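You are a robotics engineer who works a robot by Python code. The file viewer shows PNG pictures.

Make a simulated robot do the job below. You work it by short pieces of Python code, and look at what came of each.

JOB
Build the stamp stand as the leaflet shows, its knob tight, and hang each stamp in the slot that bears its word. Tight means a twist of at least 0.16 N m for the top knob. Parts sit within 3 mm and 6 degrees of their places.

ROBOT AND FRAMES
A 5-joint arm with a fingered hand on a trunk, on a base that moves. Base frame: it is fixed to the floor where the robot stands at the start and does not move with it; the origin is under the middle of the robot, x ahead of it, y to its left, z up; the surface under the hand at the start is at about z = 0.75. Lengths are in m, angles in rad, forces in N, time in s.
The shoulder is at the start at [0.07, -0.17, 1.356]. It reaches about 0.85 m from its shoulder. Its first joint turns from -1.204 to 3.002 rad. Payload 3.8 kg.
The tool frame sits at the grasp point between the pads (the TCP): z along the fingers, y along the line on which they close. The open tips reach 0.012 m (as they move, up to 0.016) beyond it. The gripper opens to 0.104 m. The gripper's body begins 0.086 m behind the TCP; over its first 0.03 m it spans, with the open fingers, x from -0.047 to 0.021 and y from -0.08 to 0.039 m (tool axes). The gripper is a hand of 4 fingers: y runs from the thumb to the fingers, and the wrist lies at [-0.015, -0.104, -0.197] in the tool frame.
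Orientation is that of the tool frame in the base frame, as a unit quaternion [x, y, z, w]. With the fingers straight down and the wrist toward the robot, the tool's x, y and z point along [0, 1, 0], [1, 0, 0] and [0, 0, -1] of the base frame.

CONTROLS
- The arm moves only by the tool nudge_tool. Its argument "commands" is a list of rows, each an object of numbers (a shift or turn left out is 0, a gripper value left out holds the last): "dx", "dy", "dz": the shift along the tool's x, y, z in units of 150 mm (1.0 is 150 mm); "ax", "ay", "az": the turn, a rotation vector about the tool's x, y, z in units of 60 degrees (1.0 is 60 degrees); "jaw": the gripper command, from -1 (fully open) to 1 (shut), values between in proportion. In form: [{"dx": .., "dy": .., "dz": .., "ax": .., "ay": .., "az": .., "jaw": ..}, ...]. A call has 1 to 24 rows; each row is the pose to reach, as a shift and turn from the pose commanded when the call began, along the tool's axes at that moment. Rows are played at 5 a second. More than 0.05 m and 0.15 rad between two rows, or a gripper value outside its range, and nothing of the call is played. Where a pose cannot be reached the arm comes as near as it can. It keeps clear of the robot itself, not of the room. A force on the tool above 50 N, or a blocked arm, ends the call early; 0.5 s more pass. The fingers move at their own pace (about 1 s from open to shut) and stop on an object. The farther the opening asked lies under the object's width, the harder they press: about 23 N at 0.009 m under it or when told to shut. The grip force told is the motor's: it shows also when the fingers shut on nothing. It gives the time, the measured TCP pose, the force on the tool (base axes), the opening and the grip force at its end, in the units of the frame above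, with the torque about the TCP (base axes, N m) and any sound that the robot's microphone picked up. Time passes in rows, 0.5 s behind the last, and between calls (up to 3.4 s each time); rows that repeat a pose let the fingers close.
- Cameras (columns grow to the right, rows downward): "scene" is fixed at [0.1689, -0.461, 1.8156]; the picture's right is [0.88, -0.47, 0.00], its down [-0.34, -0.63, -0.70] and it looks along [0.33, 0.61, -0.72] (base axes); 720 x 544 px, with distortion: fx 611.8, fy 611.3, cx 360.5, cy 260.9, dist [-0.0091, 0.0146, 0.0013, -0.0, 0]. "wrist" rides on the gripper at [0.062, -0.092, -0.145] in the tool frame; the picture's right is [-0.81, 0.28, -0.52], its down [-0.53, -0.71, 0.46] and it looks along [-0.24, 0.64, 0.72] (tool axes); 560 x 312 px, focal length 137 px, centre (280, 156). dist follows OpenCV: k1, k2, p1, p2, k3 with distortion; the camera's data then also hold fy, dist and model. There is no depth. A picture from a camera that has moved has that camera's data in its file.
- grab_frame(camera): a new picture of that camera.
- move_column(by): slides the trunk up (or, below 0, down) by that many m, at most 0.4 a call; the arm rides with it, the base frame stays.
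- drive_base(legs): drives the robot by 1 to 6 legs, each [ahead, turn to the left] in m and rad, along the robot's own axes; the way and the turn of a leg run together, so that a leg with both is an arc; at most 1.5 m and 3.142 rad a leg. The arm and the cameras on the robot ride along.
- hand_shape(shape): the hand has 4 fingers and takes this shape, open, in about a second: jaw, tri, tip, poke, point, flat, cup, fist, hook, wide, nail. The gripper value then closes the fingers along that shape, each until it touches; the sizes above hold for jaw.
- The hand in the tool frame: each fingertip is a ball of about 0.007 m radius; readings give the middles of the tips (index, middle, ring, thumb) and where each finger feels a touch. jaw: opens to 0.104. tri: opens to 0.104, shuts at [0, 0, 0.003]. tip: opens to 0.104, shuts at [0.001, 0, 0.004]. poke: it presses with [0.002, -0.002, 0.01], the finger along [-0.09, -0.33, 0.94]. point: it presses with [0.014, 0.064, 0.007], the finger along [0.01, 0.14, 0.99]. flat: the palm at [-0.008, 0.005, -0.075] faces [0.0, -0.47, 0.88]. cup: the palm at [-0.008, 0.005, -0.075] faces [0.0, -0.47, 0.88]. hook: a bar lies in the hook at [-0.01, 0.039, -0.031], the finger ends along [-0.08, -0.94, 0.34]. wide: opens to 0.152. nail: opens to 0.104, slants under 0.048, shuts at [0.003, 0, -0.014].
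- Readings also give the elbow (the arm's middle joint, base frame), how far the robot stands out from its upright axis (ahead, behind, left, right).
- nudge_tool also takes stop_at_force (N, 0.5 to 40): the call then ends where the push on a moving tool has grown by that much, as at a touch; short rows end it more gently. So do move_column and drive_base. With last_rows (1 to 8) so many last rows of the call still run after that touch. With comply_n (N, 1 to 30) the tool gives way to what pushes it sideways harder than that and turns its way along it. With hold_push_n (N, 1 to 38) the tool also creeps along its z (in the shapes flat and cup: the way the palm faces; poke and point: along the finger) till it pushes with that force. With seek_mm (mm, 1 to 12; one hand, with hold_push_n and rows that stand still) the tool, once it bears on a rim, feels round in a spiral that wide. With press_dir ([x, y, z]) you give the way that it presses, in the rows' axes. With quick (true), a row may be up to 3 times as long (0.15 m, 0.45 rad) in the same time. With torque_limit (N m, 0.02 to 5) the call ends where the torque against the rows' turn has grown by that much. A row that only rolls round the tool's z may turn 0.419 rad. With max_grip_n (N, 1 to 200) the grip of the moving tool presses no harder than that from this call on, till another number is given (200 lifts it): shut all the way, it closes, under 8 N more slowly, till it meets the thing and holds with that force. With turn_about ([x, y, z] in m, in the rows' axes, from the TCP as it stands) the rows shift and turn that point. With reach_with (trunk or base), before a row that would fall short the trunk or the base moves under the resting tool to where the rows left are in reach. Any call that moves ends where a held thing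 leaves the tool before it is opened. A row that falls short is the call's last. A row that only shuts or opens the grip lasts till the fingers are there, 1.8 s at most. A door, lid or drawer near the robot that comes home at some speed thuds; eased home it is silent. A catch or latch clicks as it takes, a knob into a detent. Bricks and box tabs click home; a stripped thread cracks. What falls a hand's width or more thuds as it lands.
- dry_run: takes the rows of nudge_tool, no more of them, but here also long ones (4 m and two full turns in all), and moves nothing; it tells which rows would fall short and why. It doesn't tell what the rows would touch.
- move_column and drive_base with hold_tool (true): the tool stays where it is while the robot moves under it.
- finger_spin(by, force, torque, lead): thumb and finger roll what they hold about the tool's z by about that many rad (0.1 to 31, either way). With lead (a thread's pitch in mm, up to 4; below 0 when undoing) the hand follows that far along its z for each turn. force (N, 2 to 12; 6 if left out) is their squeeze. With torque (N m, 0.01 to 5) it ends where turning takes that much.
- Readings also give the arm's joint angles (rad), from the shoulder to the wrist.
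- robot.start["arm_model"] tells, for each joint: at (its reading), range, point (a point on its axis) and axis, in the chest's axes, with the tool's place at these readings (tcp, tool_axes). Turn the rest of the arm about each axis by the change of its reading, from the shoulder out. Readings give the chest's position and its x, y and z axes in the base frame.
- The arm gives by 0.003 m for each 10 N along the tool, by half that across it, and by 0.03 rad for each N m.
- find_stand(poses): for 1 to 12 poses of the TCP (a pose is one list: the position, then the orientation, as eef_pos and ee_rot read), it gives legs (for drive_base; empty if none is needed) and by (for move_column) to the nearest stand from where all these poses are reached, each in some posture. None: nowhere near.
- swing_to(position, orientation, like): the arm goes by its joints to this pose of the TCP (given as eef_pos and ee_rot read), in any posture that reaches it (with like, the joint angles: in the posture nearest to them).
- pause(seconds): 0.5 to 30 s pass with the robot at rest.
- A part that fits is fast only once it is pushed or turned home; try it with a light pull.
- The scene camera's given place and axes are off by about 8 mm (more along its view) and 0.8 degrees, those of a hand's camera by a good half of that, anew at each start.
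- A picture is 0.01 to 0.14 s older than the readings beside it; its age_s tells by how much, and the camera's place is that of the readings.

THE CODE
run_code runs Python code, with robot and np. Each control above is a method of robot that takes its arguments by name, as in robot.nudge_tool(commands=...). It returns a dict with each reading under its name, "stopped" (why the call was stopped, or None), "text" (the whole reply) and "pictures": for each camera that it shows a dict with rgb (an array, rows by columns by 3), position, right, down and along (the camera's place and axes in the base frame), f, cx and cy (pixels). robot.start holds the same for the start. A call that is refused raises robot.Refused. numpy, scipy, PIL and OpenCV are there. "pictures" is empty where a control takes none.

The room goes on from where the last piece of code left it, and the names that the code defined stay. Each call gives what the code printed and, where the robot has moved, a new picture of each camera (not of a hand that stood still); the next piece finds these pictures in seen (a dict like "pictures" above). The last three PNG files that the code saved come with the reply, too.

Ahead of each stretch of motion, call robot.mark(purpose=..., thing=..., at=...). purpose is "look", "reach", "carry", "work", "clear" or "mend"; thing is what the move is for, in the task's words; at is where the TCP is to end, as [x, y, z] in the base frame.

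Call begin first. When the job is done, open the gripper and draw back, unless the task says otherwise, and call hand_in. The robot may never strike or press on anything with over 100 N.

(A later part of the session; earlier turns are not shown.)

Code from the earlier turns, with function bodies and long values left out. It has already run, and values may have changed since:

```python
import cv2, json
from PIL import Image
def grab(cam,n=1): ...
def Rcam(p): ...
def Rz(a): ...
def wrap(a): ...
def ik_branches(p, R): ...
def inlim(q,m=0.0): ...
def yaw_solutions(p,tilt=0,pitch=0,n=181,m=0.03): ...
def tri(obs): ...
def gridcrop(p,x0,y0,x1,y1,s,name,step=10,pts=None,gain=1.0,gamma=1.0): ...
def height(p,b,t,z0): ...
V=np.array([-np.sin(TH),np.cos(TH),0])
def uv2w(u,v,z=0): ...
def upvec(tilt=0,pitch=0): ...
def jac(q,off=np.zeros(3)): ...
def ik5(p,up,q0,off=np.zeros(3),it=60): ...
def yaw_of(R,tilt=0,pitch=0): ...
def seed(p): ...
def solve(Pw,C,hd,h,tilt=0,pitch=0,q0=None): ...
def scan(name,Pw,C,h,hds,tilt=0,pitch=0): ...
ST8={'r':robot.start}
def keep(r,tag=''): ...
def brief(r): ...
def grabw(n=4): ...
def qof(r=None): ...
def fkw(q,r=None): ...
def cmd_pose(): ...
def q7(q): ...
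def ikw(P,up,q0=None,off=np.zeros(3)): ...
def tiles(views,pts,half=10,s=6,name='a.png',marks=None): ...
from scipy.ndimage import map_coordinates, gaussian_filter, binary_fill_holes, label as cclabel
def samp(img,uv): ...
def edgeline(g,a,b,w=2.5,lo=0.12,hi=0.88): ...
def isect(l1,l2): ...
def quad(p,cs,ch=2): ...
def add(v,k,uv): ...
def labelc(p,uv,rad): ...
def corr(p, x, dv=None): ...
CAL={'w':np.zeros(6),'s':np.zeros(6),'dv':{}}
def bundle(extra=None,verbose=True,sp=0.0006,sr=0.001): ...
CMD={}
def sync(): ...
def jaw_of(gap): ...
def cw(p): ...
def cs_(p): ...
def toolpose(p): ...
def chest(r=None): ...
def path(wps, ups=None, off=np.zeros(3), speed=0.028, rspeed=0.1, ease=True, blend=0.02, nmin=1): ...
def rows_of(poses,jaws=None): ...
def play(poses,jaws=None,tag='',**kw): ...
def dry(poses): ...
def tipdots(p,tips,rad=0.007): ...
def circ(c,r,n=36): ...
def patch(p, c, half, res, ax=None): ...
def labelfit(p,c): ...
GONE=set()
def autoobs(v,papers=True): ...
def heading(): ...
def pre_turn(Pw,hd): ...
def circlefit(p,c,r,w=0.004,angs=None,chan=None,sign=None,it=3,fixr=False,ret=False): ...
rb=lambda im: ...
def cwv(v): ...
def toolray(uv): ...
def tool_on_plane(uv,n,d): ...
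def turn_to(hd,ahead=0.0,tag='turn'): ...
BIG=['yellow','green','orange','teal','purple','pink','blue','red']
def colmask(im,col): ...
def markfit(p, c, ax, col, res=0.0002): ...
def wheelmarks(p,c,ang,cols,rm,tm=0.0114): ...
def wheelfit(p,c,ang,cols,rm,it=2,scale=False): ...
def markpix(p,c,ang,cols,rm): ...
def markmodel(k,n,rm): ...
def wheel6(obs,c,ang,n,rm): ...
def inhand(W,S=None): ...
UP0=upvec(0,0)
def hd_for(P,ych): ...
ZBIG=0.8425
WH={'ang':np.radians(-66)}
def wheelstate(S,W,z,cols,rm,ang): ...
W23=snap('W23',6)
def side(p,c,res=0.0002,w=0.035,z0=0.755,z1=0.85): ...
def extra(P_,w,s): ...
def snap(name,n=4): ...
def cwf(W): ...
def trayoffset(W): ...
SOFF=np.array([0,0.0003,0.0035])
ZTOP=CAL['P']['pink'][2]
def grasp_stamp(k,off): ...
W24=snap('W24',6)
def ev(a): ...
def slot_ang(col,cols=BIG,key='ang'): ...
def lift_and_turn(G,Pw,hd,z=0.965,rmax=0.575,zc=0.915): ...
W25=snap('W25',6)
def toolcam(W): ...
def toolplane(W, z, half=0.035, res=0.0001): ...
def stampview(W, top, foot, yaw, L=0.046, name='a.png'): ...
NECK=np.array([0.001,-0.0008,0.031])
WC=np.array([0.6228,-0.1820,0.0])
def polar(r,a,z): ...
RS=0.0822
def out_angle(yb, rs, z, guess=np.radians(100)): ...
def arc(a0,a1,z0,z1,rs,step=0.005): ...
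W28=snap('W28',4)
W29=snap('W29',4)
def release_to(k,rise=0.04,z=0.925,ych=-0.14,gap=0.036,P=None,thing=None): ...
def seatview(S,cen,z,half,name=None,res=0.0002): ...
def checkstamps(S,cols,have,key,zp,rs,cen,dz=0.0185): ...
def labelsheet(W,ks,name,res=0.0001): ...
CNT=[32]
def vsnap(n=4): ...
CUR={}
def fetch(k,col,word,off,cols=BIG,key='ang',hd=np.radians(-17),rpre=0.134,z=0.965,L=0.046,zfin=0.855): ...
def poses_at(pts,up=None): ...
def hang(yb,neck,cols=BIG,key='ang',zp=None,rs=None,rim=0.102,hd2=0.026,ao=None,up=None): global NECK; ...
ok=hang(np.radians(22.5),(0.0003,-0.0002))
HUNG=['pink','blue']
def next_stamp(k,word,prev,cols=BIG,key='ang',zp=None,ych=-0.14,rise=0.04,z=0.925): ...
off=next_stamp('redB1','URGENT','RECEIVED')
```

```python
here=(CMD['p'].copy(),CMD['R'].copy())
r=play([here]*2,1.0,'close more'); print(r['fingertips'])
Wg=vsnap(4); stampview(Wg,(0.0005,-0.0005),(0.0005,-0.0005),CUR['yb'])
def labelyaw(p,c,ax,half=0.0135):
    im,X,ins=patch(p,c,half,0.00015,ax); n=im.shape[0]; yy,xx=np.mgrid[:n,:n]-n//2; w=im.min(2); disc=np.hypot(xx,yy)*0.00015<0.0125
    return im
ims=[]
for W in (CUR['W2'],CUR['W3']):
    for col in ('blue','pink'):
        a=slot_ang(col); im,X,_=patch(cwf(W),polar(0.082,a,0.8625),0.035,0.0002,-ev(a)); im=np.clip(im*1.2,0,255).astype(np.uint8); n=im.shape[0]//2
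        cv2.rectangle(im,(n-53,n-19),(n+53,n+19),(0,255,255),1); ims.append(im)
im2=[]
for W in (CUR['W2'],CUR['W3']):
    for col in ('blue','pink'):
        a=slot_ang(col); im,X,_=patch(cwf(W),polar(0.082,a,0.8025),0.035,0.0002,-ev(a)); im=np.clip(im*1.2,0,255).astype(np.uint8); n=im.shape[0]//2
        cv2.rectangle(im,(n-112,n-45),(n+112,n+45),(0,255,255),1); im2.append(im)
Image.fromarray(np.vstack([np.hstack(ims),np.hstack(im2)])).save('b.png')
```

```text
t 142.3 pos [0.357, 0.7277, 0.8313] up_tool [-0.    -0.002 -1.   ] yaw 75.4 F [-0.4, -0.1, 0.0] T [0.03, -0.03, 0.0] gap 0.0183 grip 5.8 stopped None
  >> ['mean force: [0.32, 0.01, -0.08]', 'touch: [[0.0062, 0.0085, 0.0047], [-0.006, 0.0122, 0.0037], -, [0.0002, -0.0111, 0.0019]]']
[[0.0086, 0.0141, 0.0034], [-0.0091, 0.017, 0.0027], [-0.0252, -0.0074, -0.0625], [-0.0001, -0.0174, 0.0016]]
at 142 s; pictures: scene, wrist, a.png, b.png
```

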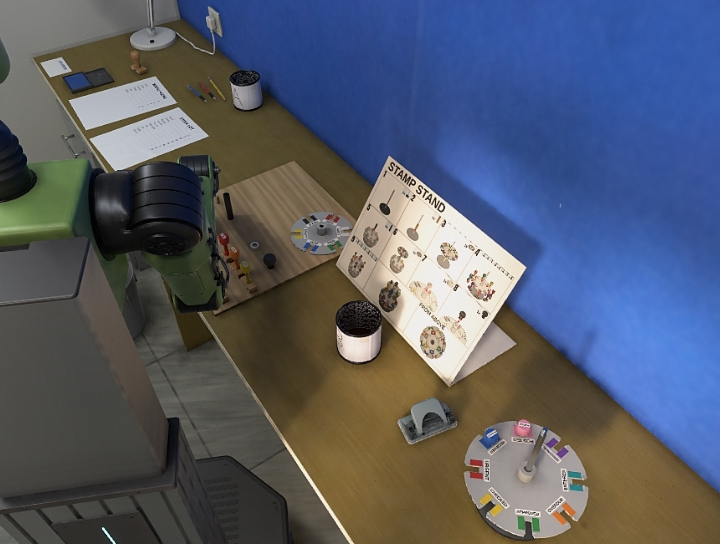

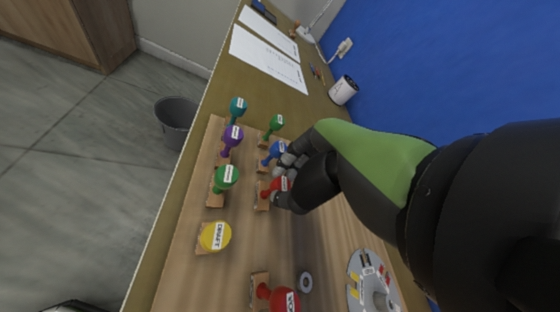

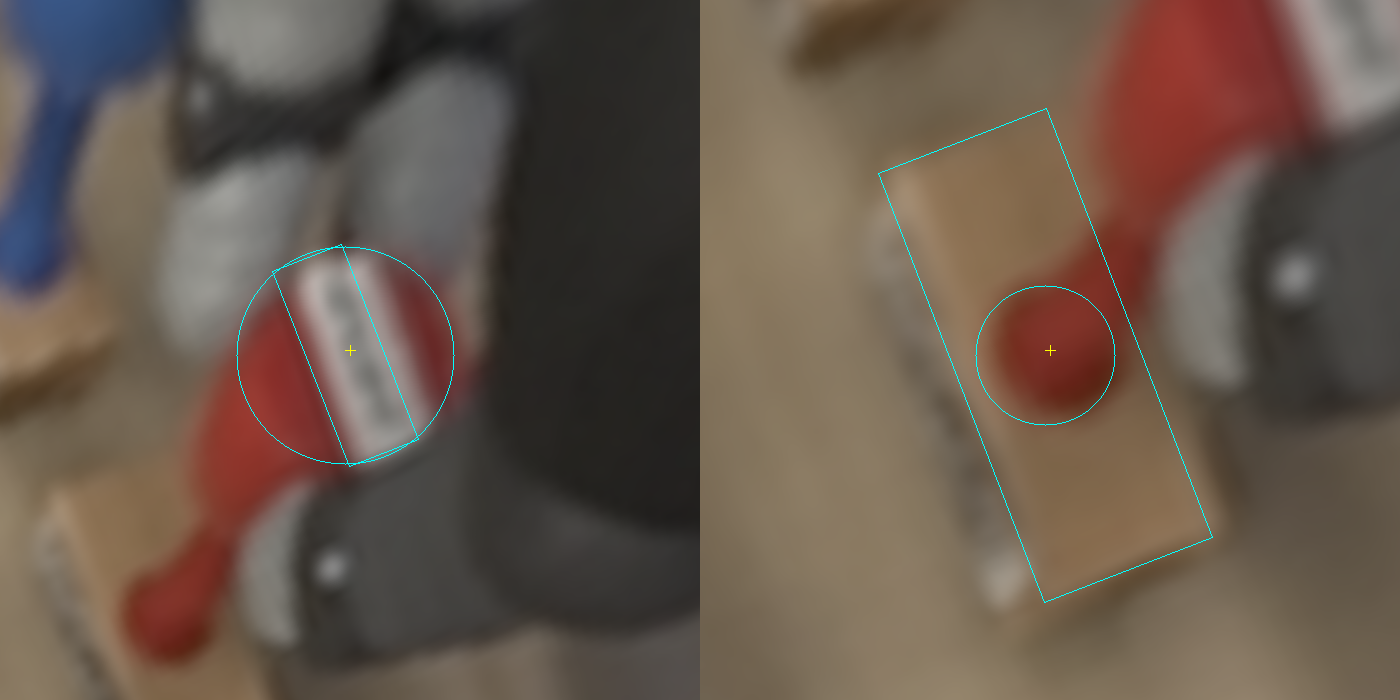

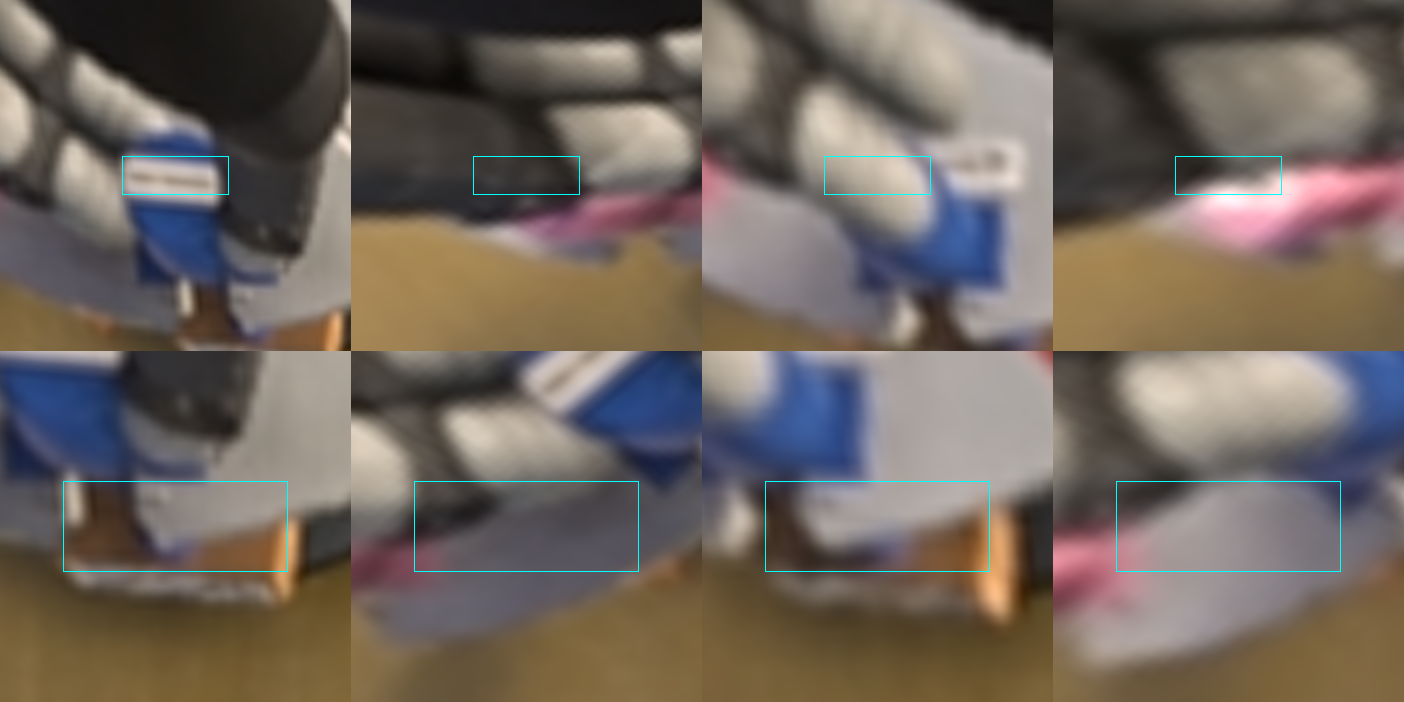

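```python
def dirof(im,cx,cy,rad):
    g=gaussian_filter(im.astype(float).min(2),2); gy,gx=np.gradient(g); yy,xx=np.mgrid[:g.shape[0],:g.shape[1]]
    w=np.hypot(xx-cx,yy-cy)<rad; z=((gx+1j*gy)**2*w).sum(); return 0.5*np.angle(z)   # direction of the gradient in the picture
def label_yb(W,top=(0.0005,-0.0005)):
    im,f=toolplane(W,-0.006); a=dirof(im,*f(*top),75); return -a
print('pink',np.degrees([label_yb(W24),label_yb(W25),label_yb(W28),label_yb(W29)]),'blue',np.degrees([label_yb(CUR['W']),label_yb(CUR['W2'])]),'red',np.degrees(label_yb(Wg)),np.degrees(CUR['yb']))
def finish_fetch(cols=BIG,key='ang',hd=np.radians(-17),rpre=0.134,z=0.965,L=0.046,zfin=0.855):
    k,col,word=CUR['k'],CUR['col'],CUR['word']; G=CMD['p']+CMD['R']@SOFF
    GONE.add(k); ph=slot_ang(col,cols,key); print('slot at',np.degrees(ph))
    robot.mark(purpose='carry',thing=word+' stamp',at=[float(x) for x in polar(RS if cols is BIG else RS2,np.radians(100),zfin)])
    lift_and_turn(G,polar(rpre,ph,0),hd,z=z)
    W=vsnap(6); S=grab('scene',4); CUR.update(W=W,S=S); CUR['ym']=label_yb(W); print('yb expected %.1f measured %.1f'%(np.degrees(CUR['yb']),np.degrees(CUR['ym'])),ST8['r']['fingertips'])
    stampview(W,(0.0005,-0.0005),(0.0005,-0.0005),CUR['ym'],L=L)
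def grasp_stamp(k,off):
    P=CAL['P'][k]+off; G=np.array([P[0],P[1],ZTOP-0.0095])
    ps=path([G+[0,0,0.045],G],UP0,SOFF,speed=0.02,blend=0.02); n=len(ps)
    r=play(ps+[ps[-1]]*3,[jaw_of(0.035)]*(n+1)+[1.0,1.0],'grasp '+k,max_grip_n=9); print(r['fingertips'])
    return G
def fetch(k,col,word,off,**kw):
    G=grasp_stamp(k,off*0.7); r=ST8['r']
    Wg=vsnap(4); Rg=toolpose(Wg)[1]; vt=Rg.T@V; CUR.update(k=k,col=col,word=word,yb=np.arctan2(vt[0],vt[1]),Wg=Wg)
    touch=[l for l in r['text'].split('\n') if l.startswith('touch')]
    if not touch or touch[0].count('[')!=4 or r['finger_gap']<0.012: print('GRASP DOUBT'); stampview(Wg,(0.0005,-0.0005),(0.0005,-0.0005),CUR['yb']); return
    finish_fetch(**kw)
finish_fetch()
```

```text
pink [11.7075 13.4308 13.1384 13.5712] blue [19.0464 18.0064] red 19.594154993367216 21.25106953418778
slot at 144.6063363574929
t 144.2 pos [0.3747, 0.6699, 0.9681] up_tool [ 0.003  0.004 -1.   ] yaw 68.6 F [0.2, 0.4, -0.5] T [0.01, -0.03, -0.02] gap 0.0174 grip 5.2 stopped None
  >> ['touch: [[0.0059, 0.0086, 0.0035], [-0.0055, 0.0107, 0.0029], -, [-0.0001, -0.0116, 0.0031]]']
t 148.3 pos [0.5137, -0.1013, 0.9693] up_tool [ 0.002  0.004 -1.   ] yaw -19.0 F [0.5, 0.0, -1.3] T [0.01, 0.02, -0.01] gap 0.0168 grip 5.5 stopped None
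base [0.0454, 0.2138, -0.296] [0.0411, 0.2107, 1.2768] hd -16.79 gain 1.008
  >> ['touch: [[0.0061, 0.0092, 0.0046], [-0.0058, 0.0109, 0.0031], -, [0.0008, -0.0108, 0.0031]]']
yb expected 21.3 measured 17.3 [[0.0087, 0.0125, 0.004], [-0.0083, 0.0159, 0.0028], [-0.0248, -0.0038, -0.0652], [0.0, -0.0171, 0.0029]]
at 148 s; pictures: scene, wrist, a.png
```

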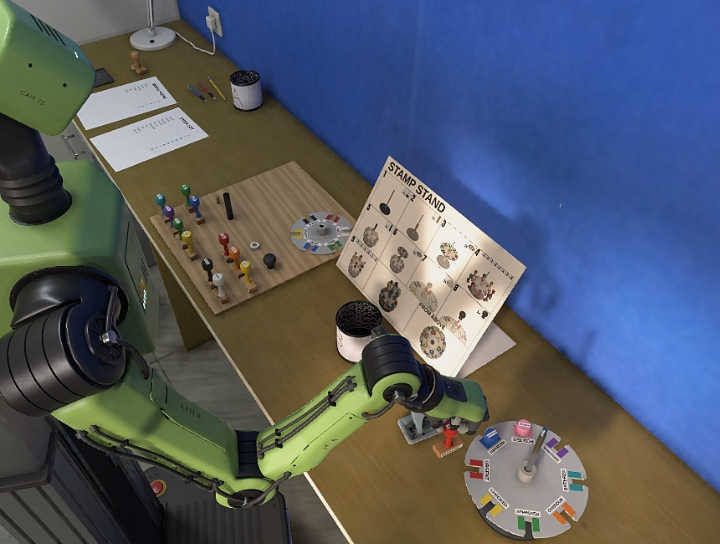

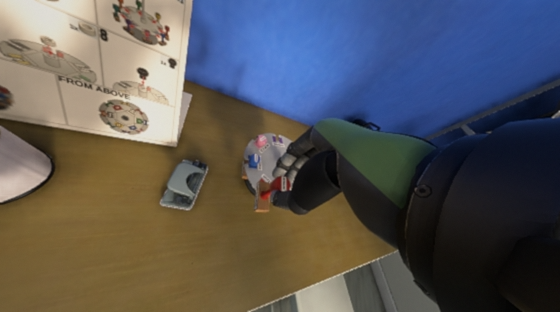

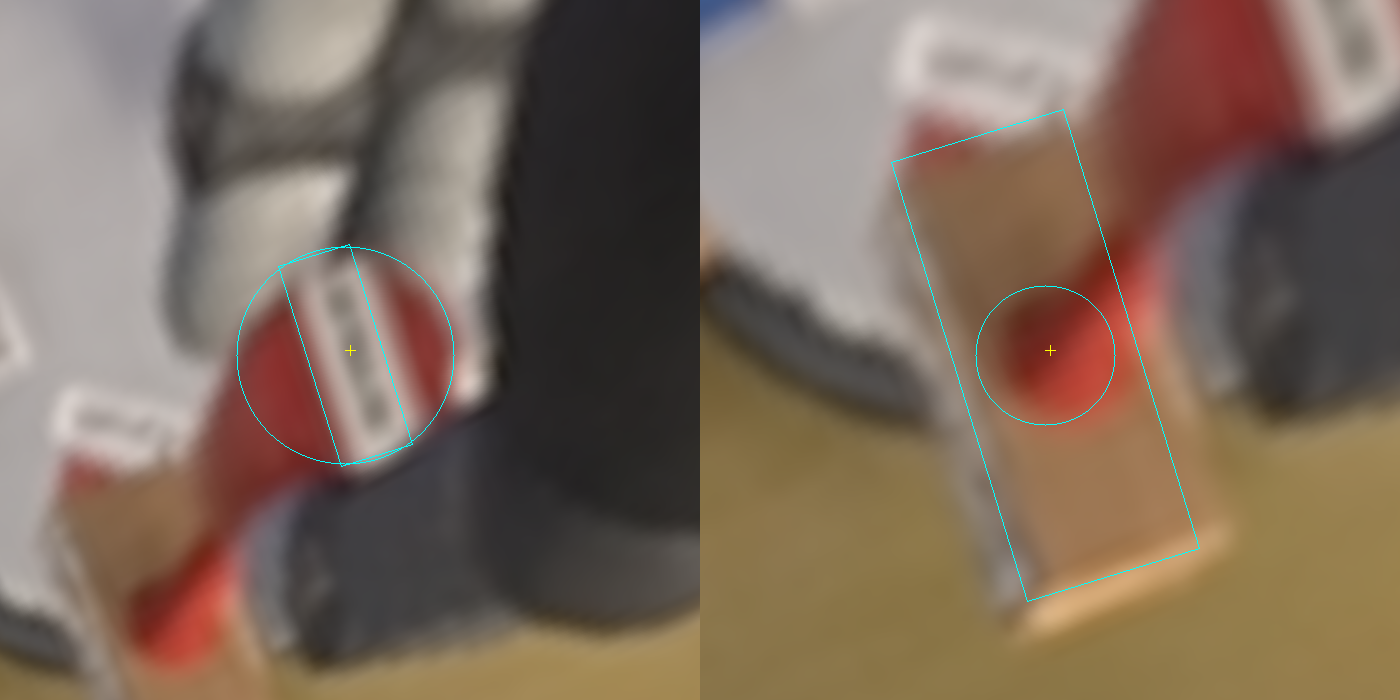

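```python
ok=hang((CUR['yb']+CUR['ym'])/2-np.radians(2.0),(-0.001,-0.0011)); print(ok,np.degrees(label_yb(CUR['W2'])))
def slotview(W,col,cols=BIG,key='ang',zp=None,rs=0.082,L=0.046,name='c.png'):
    zp=ZBIG if zp is None else zp; a=slot_ang(col,cols,key); ims=[]
    for z,(ha,hb) in ((zp+0.020,(53,19)),(zp-0.040,(int(L/2/0.0002),45))):
        im,X,_=patch(cwf(W),polar(rs,a,z),0.035,0.0002,-ev(a)); im=np.clip(im*1.2,0,255).astype(np.uint8); n=im.shape[0]//2
        cv2.rectangle(im,(n-ha,n-hb),(n+ha,n+hb),(0,255,255),1); ims.append(im)
    Image.fromarray(cv2.resize(np.hstack(ims),None,fx=1.5,fy=1.5)).save(name)
slotview(CUR['W2'],'red')
```

```text
in 144.6 out 94.4
t 150.1 pos [0.5306, -0.1139, 0.8723] up_tool [-0.002 -0.001 -1.   ] yaw -19.7 F [0.6, 0.4, -0.6] T [0.01, 0.04, 0.02] gap 0.0186 grip 5.3 stopped None
  >> ['touch: [[0.0064, 0.0091, 0.0038], [-0.0054, 0.0107, 0.003], -, [-0.0004, -0.0107, 0.0014]]']
t 155.5 pos [0.6184, -0.0957, 0.8554] up_tool [ 0.002  0.001 -1.   ] yaw -12.9 F [-0.6, 0.6, 0.7] T [0.0, 0.01, -0.04] gap 0.0187 grip 5.7 stopped None
  >> ['touch: [[0.0053, 0.0091, 0.0036], [-0.006, 0.0102, 0.0034], -, [0.0014, -0.0106, 0.0026]]']
r 0.0825 a 94.4 z 0.8245
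  centre [ 0.6224 -0.1821  0.8425] ang -221.26 n 13 rms 0.0007
slot now 93.7
True 16.848555177894287
at 156 s; pictures: scene, wrist, b.png, c.png
```

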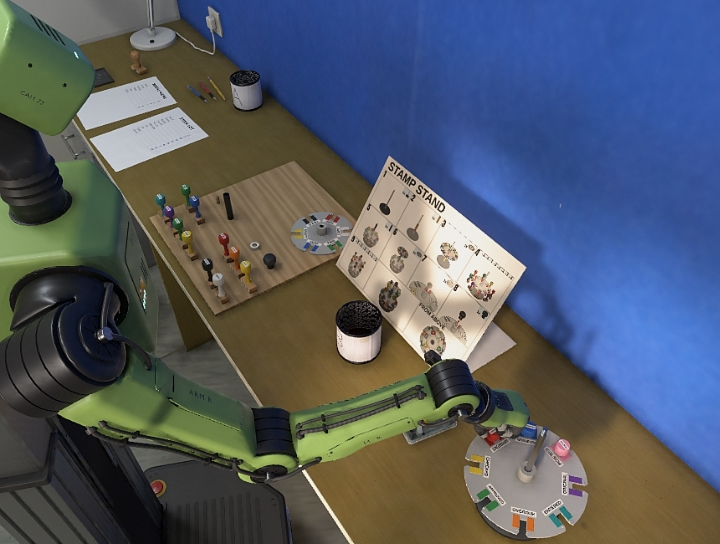

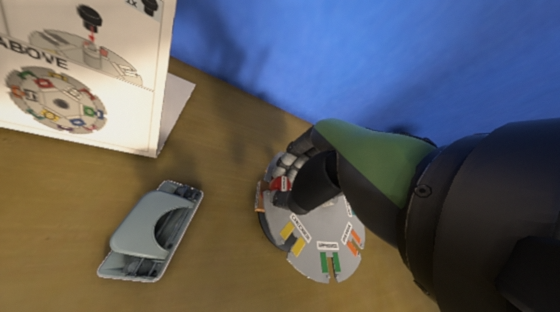

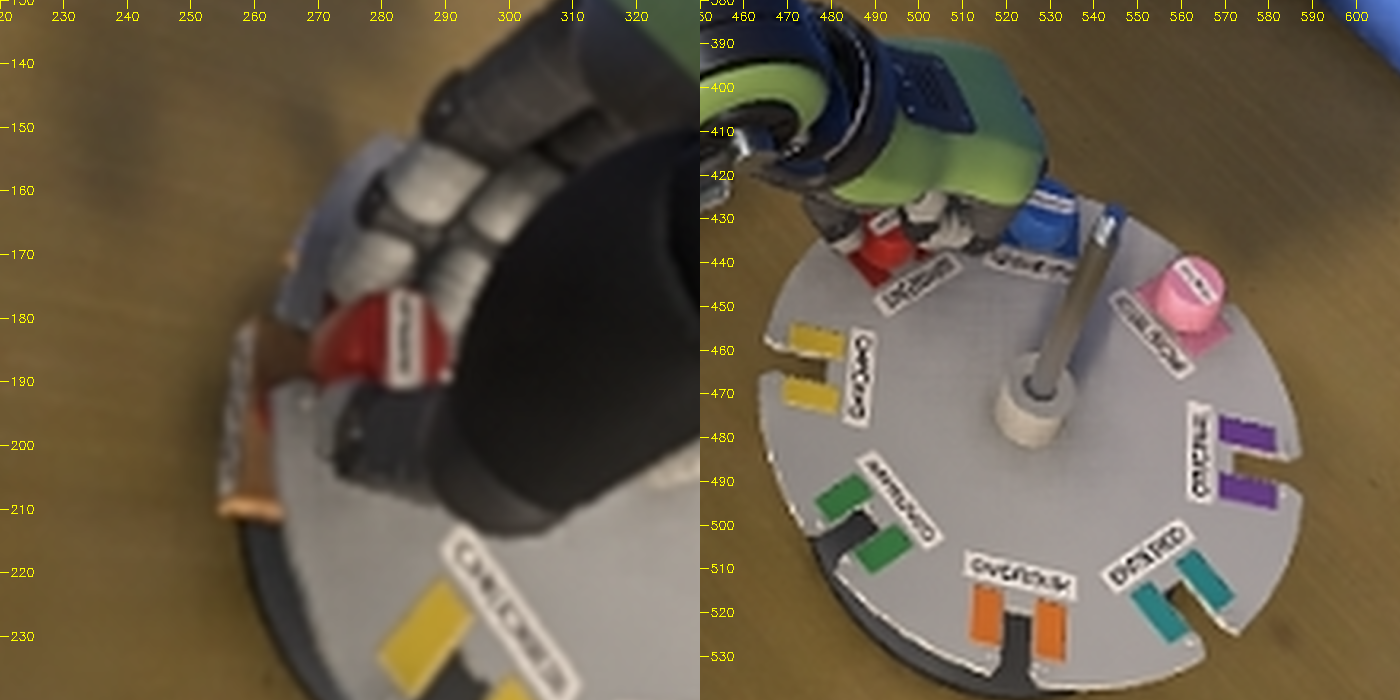

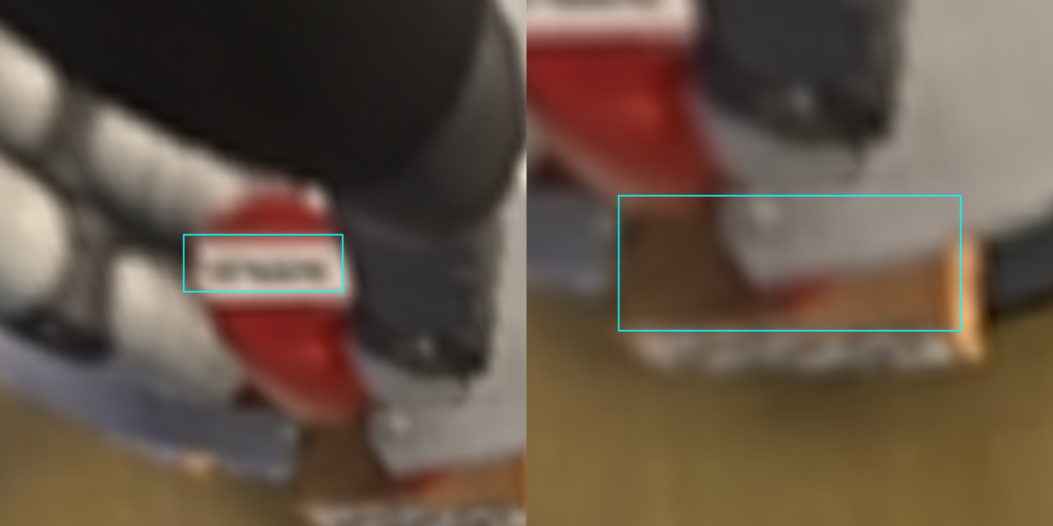

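```python
HUNG.append('red')
off=next_stamp('yellowB','CHECKED','URGENT'); print(off)
a=checkstamps(CUR['S3'],BIG,HUNG,'ang',ZBIG,0.082,CUR['cen'],dz=0.020)
Image.fromarray(cv2.resize(a,None,fx=1.5,fy=1.5)).save('c.png')
if np.linalg.norm(off)<0.003:
    fetch('yellowB','yellow','CHECKED',off)
    Image.fromarray(np.hstack([labelsheet(W,['yellowB'],None) for W in (W23,W24,CUR['Wh'],CUR['Wg'])])).save('b.png')
```

```text
t 159.4 pos [0.413, -0.0479, 0.9243] up_tool [-0.002 -0.001 -1.   ] yaw -13.1 F [-0.6, -0.2, -0.6] T [0.04, -0.03, -0.03] gap 0.0357 grip 0.0 stopped None
t 162.9 pos [0.3945, 0.498, 0.9257] up_tool [-0.004 -0.001 -1.   ] yaw 60.9 F [-0.1, 1.0, -0.4] T [-0.03, 0.02, -0.02] gap 0.0357 grip 0.0 stopped None
base [0.0435, 0.2133, 1.001] [0.0409, 0.2108, 1.2768] hd 57.35 gain 0.990
  centre [ 0.6223 -0.1821  0.8425] ang -220.91 n 13 rms 0.0010
offsets [('teal', [-0.5, -2.5]), ('purple', [-0.4, -1.8]), ('greenA', [-0.2, -1.6]), ('yellowA', [-0.8, -1.6]), ('black', [-0.6, -1.0]), ('greenB', [-0.5, -2.3]), ('blueB1', [-1.1, -1.9]), ('redB2', [-1.0, -1.2]), ('orange', [-1.1, -0.6]), ('yellowB', [-1.1, -0.6])]
[-0.0007 -0.0016  0.    ]
t 165.9 pos [0.3837, 0.505, 0.8322] up_tool [-0.001 -0.004 -1.   ] yaw 62.7 F [0.0, 0.7, -0.5] T [0.01, -0.03, -0.01] gap 0.0175 grip 7.0 stopped None
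  >> ['mean force: [0.09, 0.23, 0.16]', 'touch: [[0.0067, 0.01, 0.0038], [-0.0055, 0.0104, 0.0035], -, [-0.0005, -0.0115, 0.0031]]']
[[0.0091, 0.0138, 0.0037], [-0.0093, 0.013, 0.0043], [-0.0251, -0.0071, -0.0592], [-0.0005, -0.0177, 0.003]]
slot at 139.09326896693116
t 168.2 pos [0.4659, 0.5906, 0.971] up_tool [ 0.  0. -1.] yaw 58.1 F [-0.3, -0.4, -0.5] T [0.02, 0.03, -0.04] gap 0.0162 grip 8.5 stopped None
  >> ['touch: [[0.0066, 0.0095, 0.0047], [-0.0059, 0.0098, 0.0049], -, [-0.0004, -0.0123, 0.0013]]']
t 171.7 pos [0.5136, -0.1029, 0.971] up_tool [ 0.     0.003 -1.   ] yaw -17.6 F [0.4, 0.1, -0.4] T [-0.01, -0.01, -0.02] gap 0.0162 grip 9.1 stopped None
base [0.0427, 0.2122, -0.321] [0.0406, 0.2103, 1.2768] hd -18.16 gain 1.026
  >> ['touch: [[0.0071, 0.0098, 0.0046], [-0.006, 0.0099, 0.0032], -, [0.0007, -0.0116, 0.0015]]']
yb expected 34.1 measured 37.8 [[0.0091, 0.0138, 0.0037], [-0.0093, 0.013, 0.0043], [-0.025, -0.004, -0.0653], [-0.0001, -0.0167, 0.0016]]
at 172 s; pictures: scene, wrist, c.png, a.png, b.png
```

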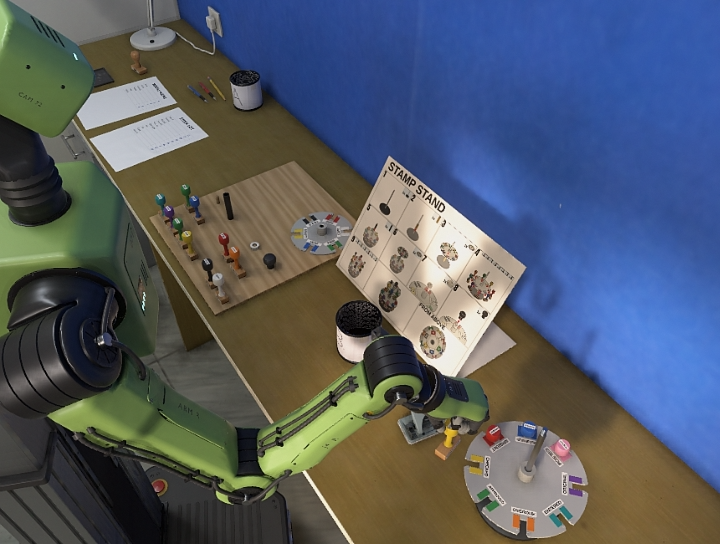

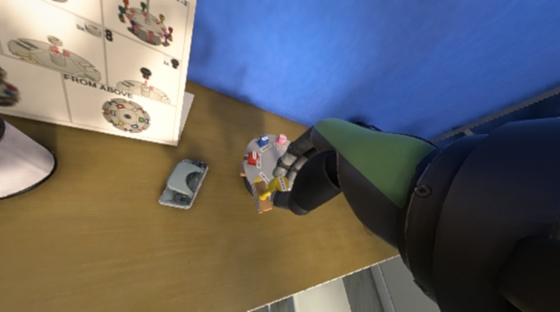

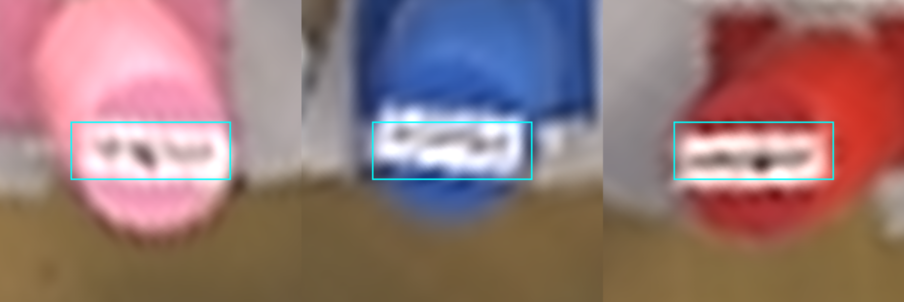

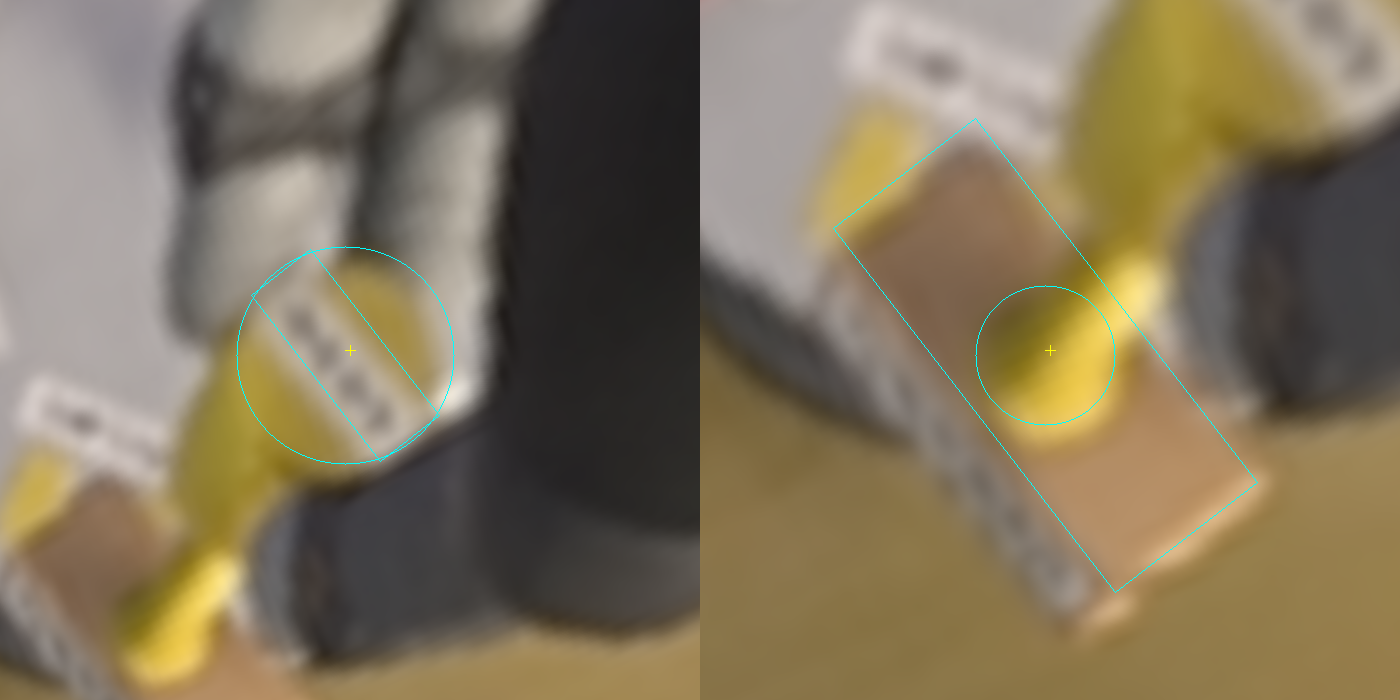

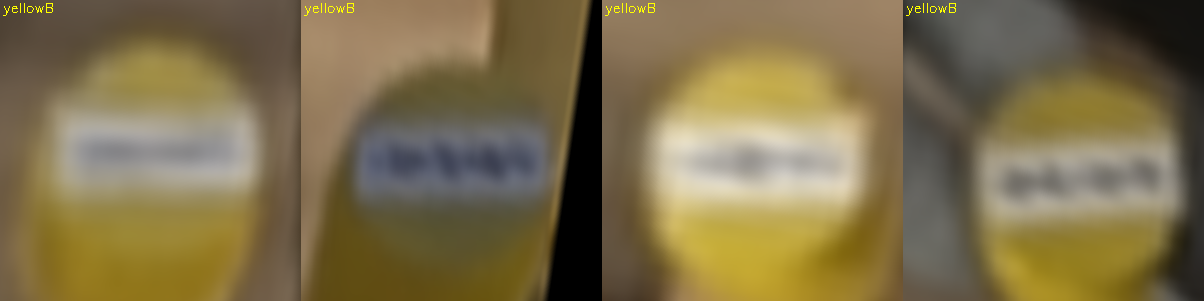

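```python
ok=hang(CUR['ym']-np.radians(0.7),(0.0007,-0.0016)); print(ok,np.degrees(label_yb(CUR['W2'])))
slotview(CUR['W2'],'yellow')
```

```text
in 139.1 out 113.0
t 173.7 pos [0.5387, -0.1075, 0.8737] up_tool [-0.001  0.004 -1.   ] yaw -16.8 F [-0.3, 0.4, -0.9] T [-0.03, 0.02, 0.01] gap 0.0172 grip 9.0 stopped None
  >> ['touch: [[0.0076, 0.0103, 0.0042], [-0.0053, 0.0102, 0.004], -, [-0.0001, -0.012, 0.0025]]']
t 177.5 pos [0.5919, -0.1057, 0.8565] up_tool [-0.002  0.003 -1.   ] yaw -14.1 F [0.1, -0.6, 0.4] T [-0.02, 0.0, 0.01] gap 0.0167 grip 8.7 stopped None
  >> ['touch: [[0.0066, 0.0087, 0.0043], [-0.0068, 0.0105, 0.0034], -, [-0.001, -0.0119, 0.0027]]']
r 0.0825 a 113.0 z 0.8245
  centre [ 0.6228 -0.1819  0.8425] ang -245.96 n 8 rms 0.0004
slot now 114.0
True 40.454470875286184
at 178 s; pictures: scene, wrist, b.png, c.png
```

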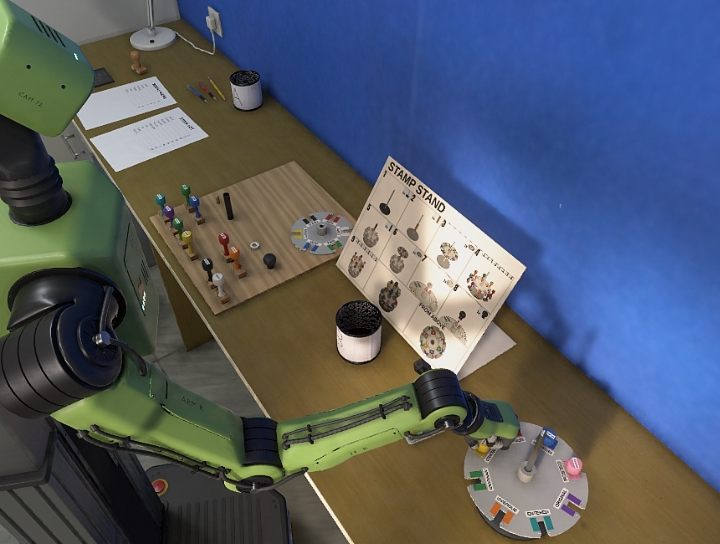

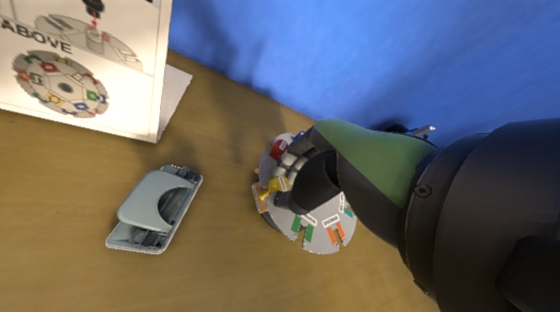

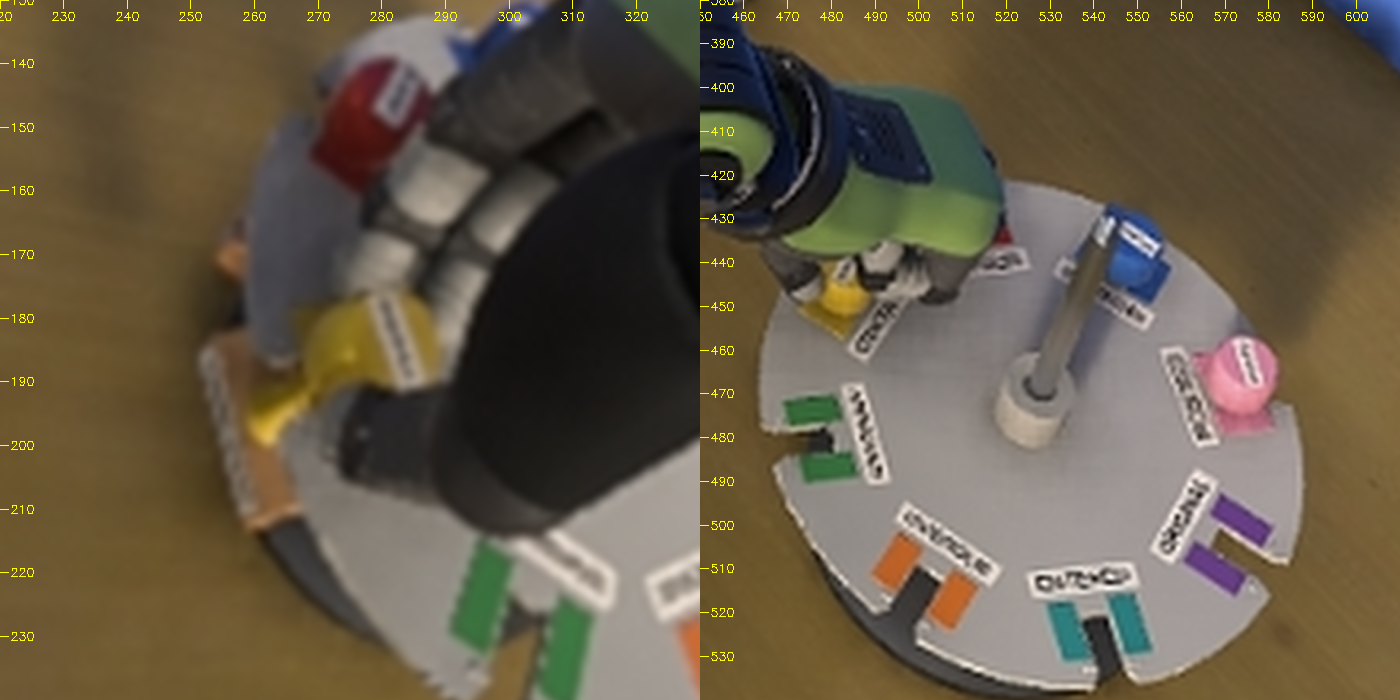

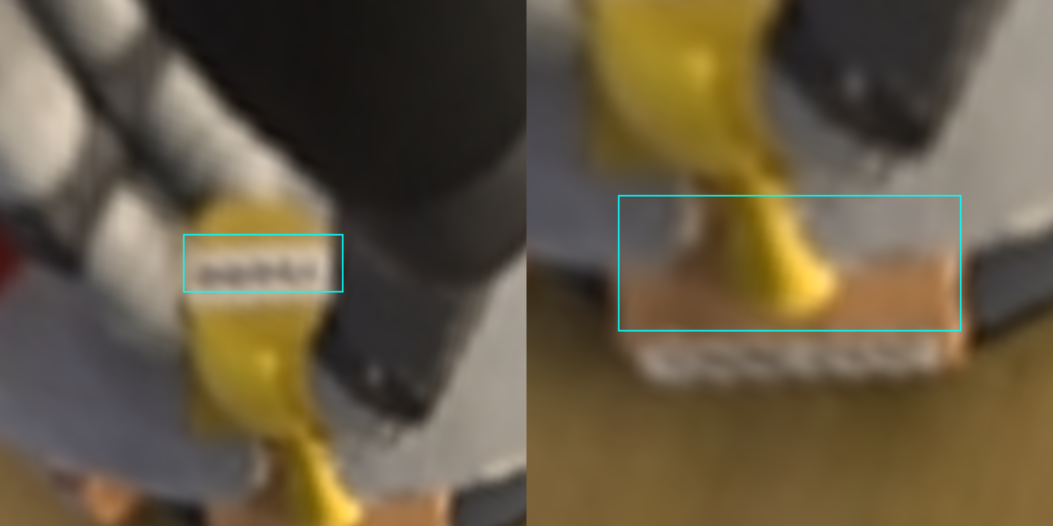

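```python
HUNG.append('yellow')
off=next_stamp('greenA','APPROVED','CHECKED'); print(off)
a=checkstamps(CUR['S3'],BIG,HUNG,'ang',ZBIG,0.082,CUR['cen'],dz=0.020)
Image.fromarray(cv2.resize(a,None,fx=1.5,fy=1.5)).save('c.png')
if np.linalg.norm(off)<0.003: fetch('greenA','green','APPROVED',off)
```

```text
t 180.4 pos [0.5184, -0.0947, 0.9254] up_tool [ 0.  0. -1.] yaw -15.3 F [-0.5, 1.1, -0.6] T [0.02, -0.03, 0.01] gap 0.0357 grip 0.1 stopped None
t 185.0 pos [0.2771, 0.7279, 0.9253] up_tool [-0.002 -0.002 -1.   ] yaw 82.8 F [-0.7, 0.9, -0.8] T [0.01, -0.03, -0.01] gap 0.0357 grip 0.0 stopped None
base [0.0442, 0.213, 1.399] [0.0421, 0.2117, 1.2754] hd 80.12 gain 1.028
  centre [ 0.623  -0.1821  0.8425] ang -245.56 n 10 rms 0.0009
offsets [('teal', [-1.0, -1.2]), ('purple', [-0.7, -0.6]), ('greenA', [-0.3, -0.4]), ('yellowA', [-0.5, -0.6])]
[-0.0006 -0.0006  0.    ]
t 188.2 pos [0.2898, 0.7195, 0.8323] up_tool [-0.001 -0.006 -1.   ] yaw 79.8 F [0.3, -0.2, 0.8] T [0.01, -0.03, -0.02] gap 0.0155 grip 9.0 stopped None
  >> ['mean force: [-0.15, -0.01, 0.08]', 'touch: [[0.0074, 0.0076, 0.0049], [-0.0061, 0.01, 0.0042], -, [-0.0001, -0.0119, 0.003]]']
[[0.0087, 0.0135, 0.0045], [-0.0095, 0.0136, 0.0038], [-0.0251, -0.0066, -0.0622], [-0.0001, -0.0164, 0.0029]]
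slot at 159.4383198101147
t 190.0 pos [0.3304, 0.7069, 0.9693] up_tool [ 0.002 -0.    -1.   ] yaw 69.7 F [-0.4, -0.5, 0.1] T [-0.02, 0.02, 0.01] gap 0.015 grip 8.7 stopped None
  >> ['touch: [[0.0061, 0.0098, 0.0043], [-0.0061, 0.0097, 0.004], -, [0.0002, -0.0123, 0.0031]]']
t 194.4 pos [0.4919, -0.1421, 0.9703] up_tool [ 0.002 -0.003 -1.   ] yaw -28.0 F [-0.1, -0.6, 0.2] T [-0.01, -0.02, -0.01] gap 0.0151 grip 9.2 stopped None
base [0.0408, 0.2136, -0.31] [0.0422, 0.2109, 1.276] hd -17.86 gain 1.019
  >> ['touch: [[0.0059, 0.0085, 0.0042], [-0.0075, 0.0105, 0.0035], -, [-0.0003, -0.0119, 0.0025]]']
yb expected 16.9 measured 14.5 [[0.0081, 0.013, 0.0041], [-0.0095, 0.0136, 0.0038], [-0.0258, -0.0045, -0.0655], [-0.0001, -0.0164, 0.0029]]
at 194 s; pictures: scene, wrist, c.png, a.png
```

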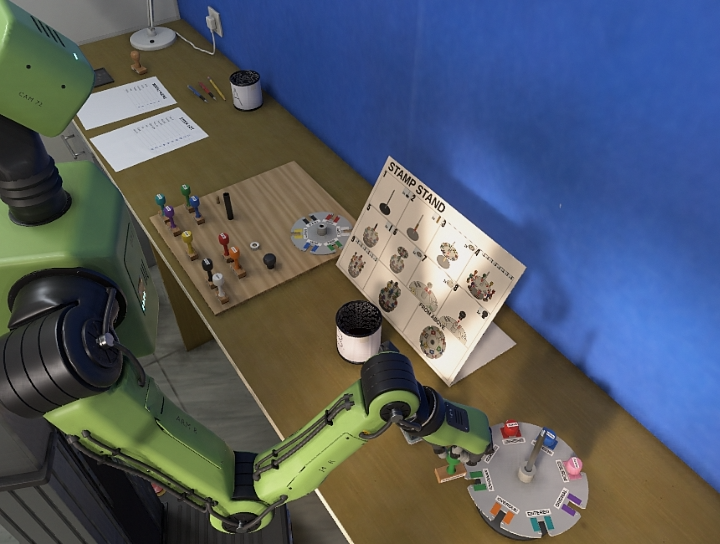

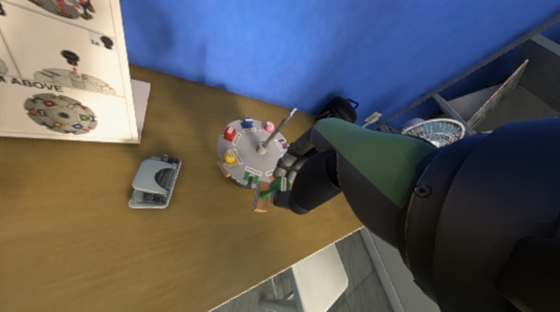

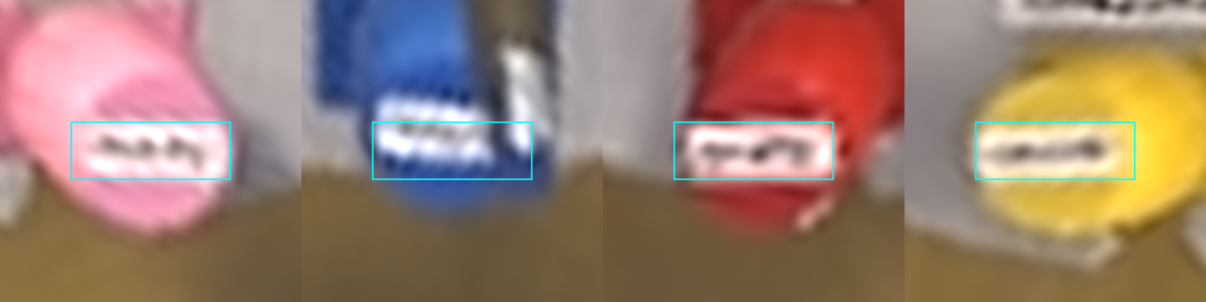

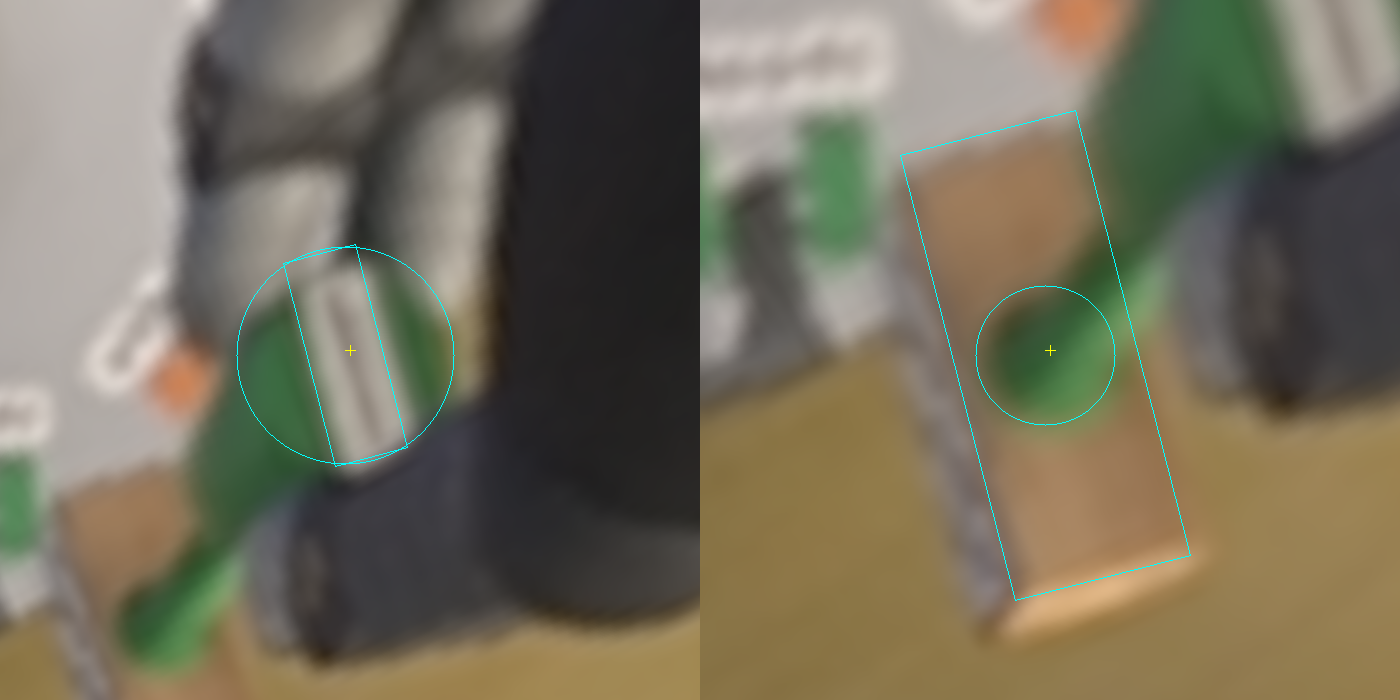

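```python
ok=hang(CUR['ym']-np.radians(0.2),(0.0,-0.0014)); print(ok,np.degrees(label_yb(CUR['W2'])))
slotview(CUR['W2'],'green')
```

```text
in 159.4 out 92.1
t 196.2 pos [0.5179, -0.1423, 0.873] up_tool [ 0.002  0.001 -1.   ] yaw -24.9 F [-0.6, -0.8, -0.2] T [0.01, 0.01, 0.0] gap 0.0151 grip 9.0 stopped None
  >> ['touch: [[0.0055, 0.0088, 0.0036], [-0.0067, 0.0101, 0.0043], -, [0.0003, -0.0123, 0.0035]]']
t 202.3 pos [0.622, -0.0995, 0.8563] up_tool [-0.003  0.    -1.   ] yaw -12.2 F [-0.3, -0.3, 0.6] T [0.01, 0.03, -0.01] gap 0.0163 grip 8.9 stopped None
  >> ['touch: [[0.0058, 0.0095, 0.0042], [-0.0065, 0.0101, 0.0039], -, [-0.0004, -0.0124, 0.0036]]']
r 0.0825 a 92.1 z 0.8245
  centre [ 0.6227 -0.1821  0.8425] ang -312.63 n 9 rms 0.0010
slot now 92.4
True 16.1244059335968
at 202 s; pictures: scene, wrist, b.png, c.png
```

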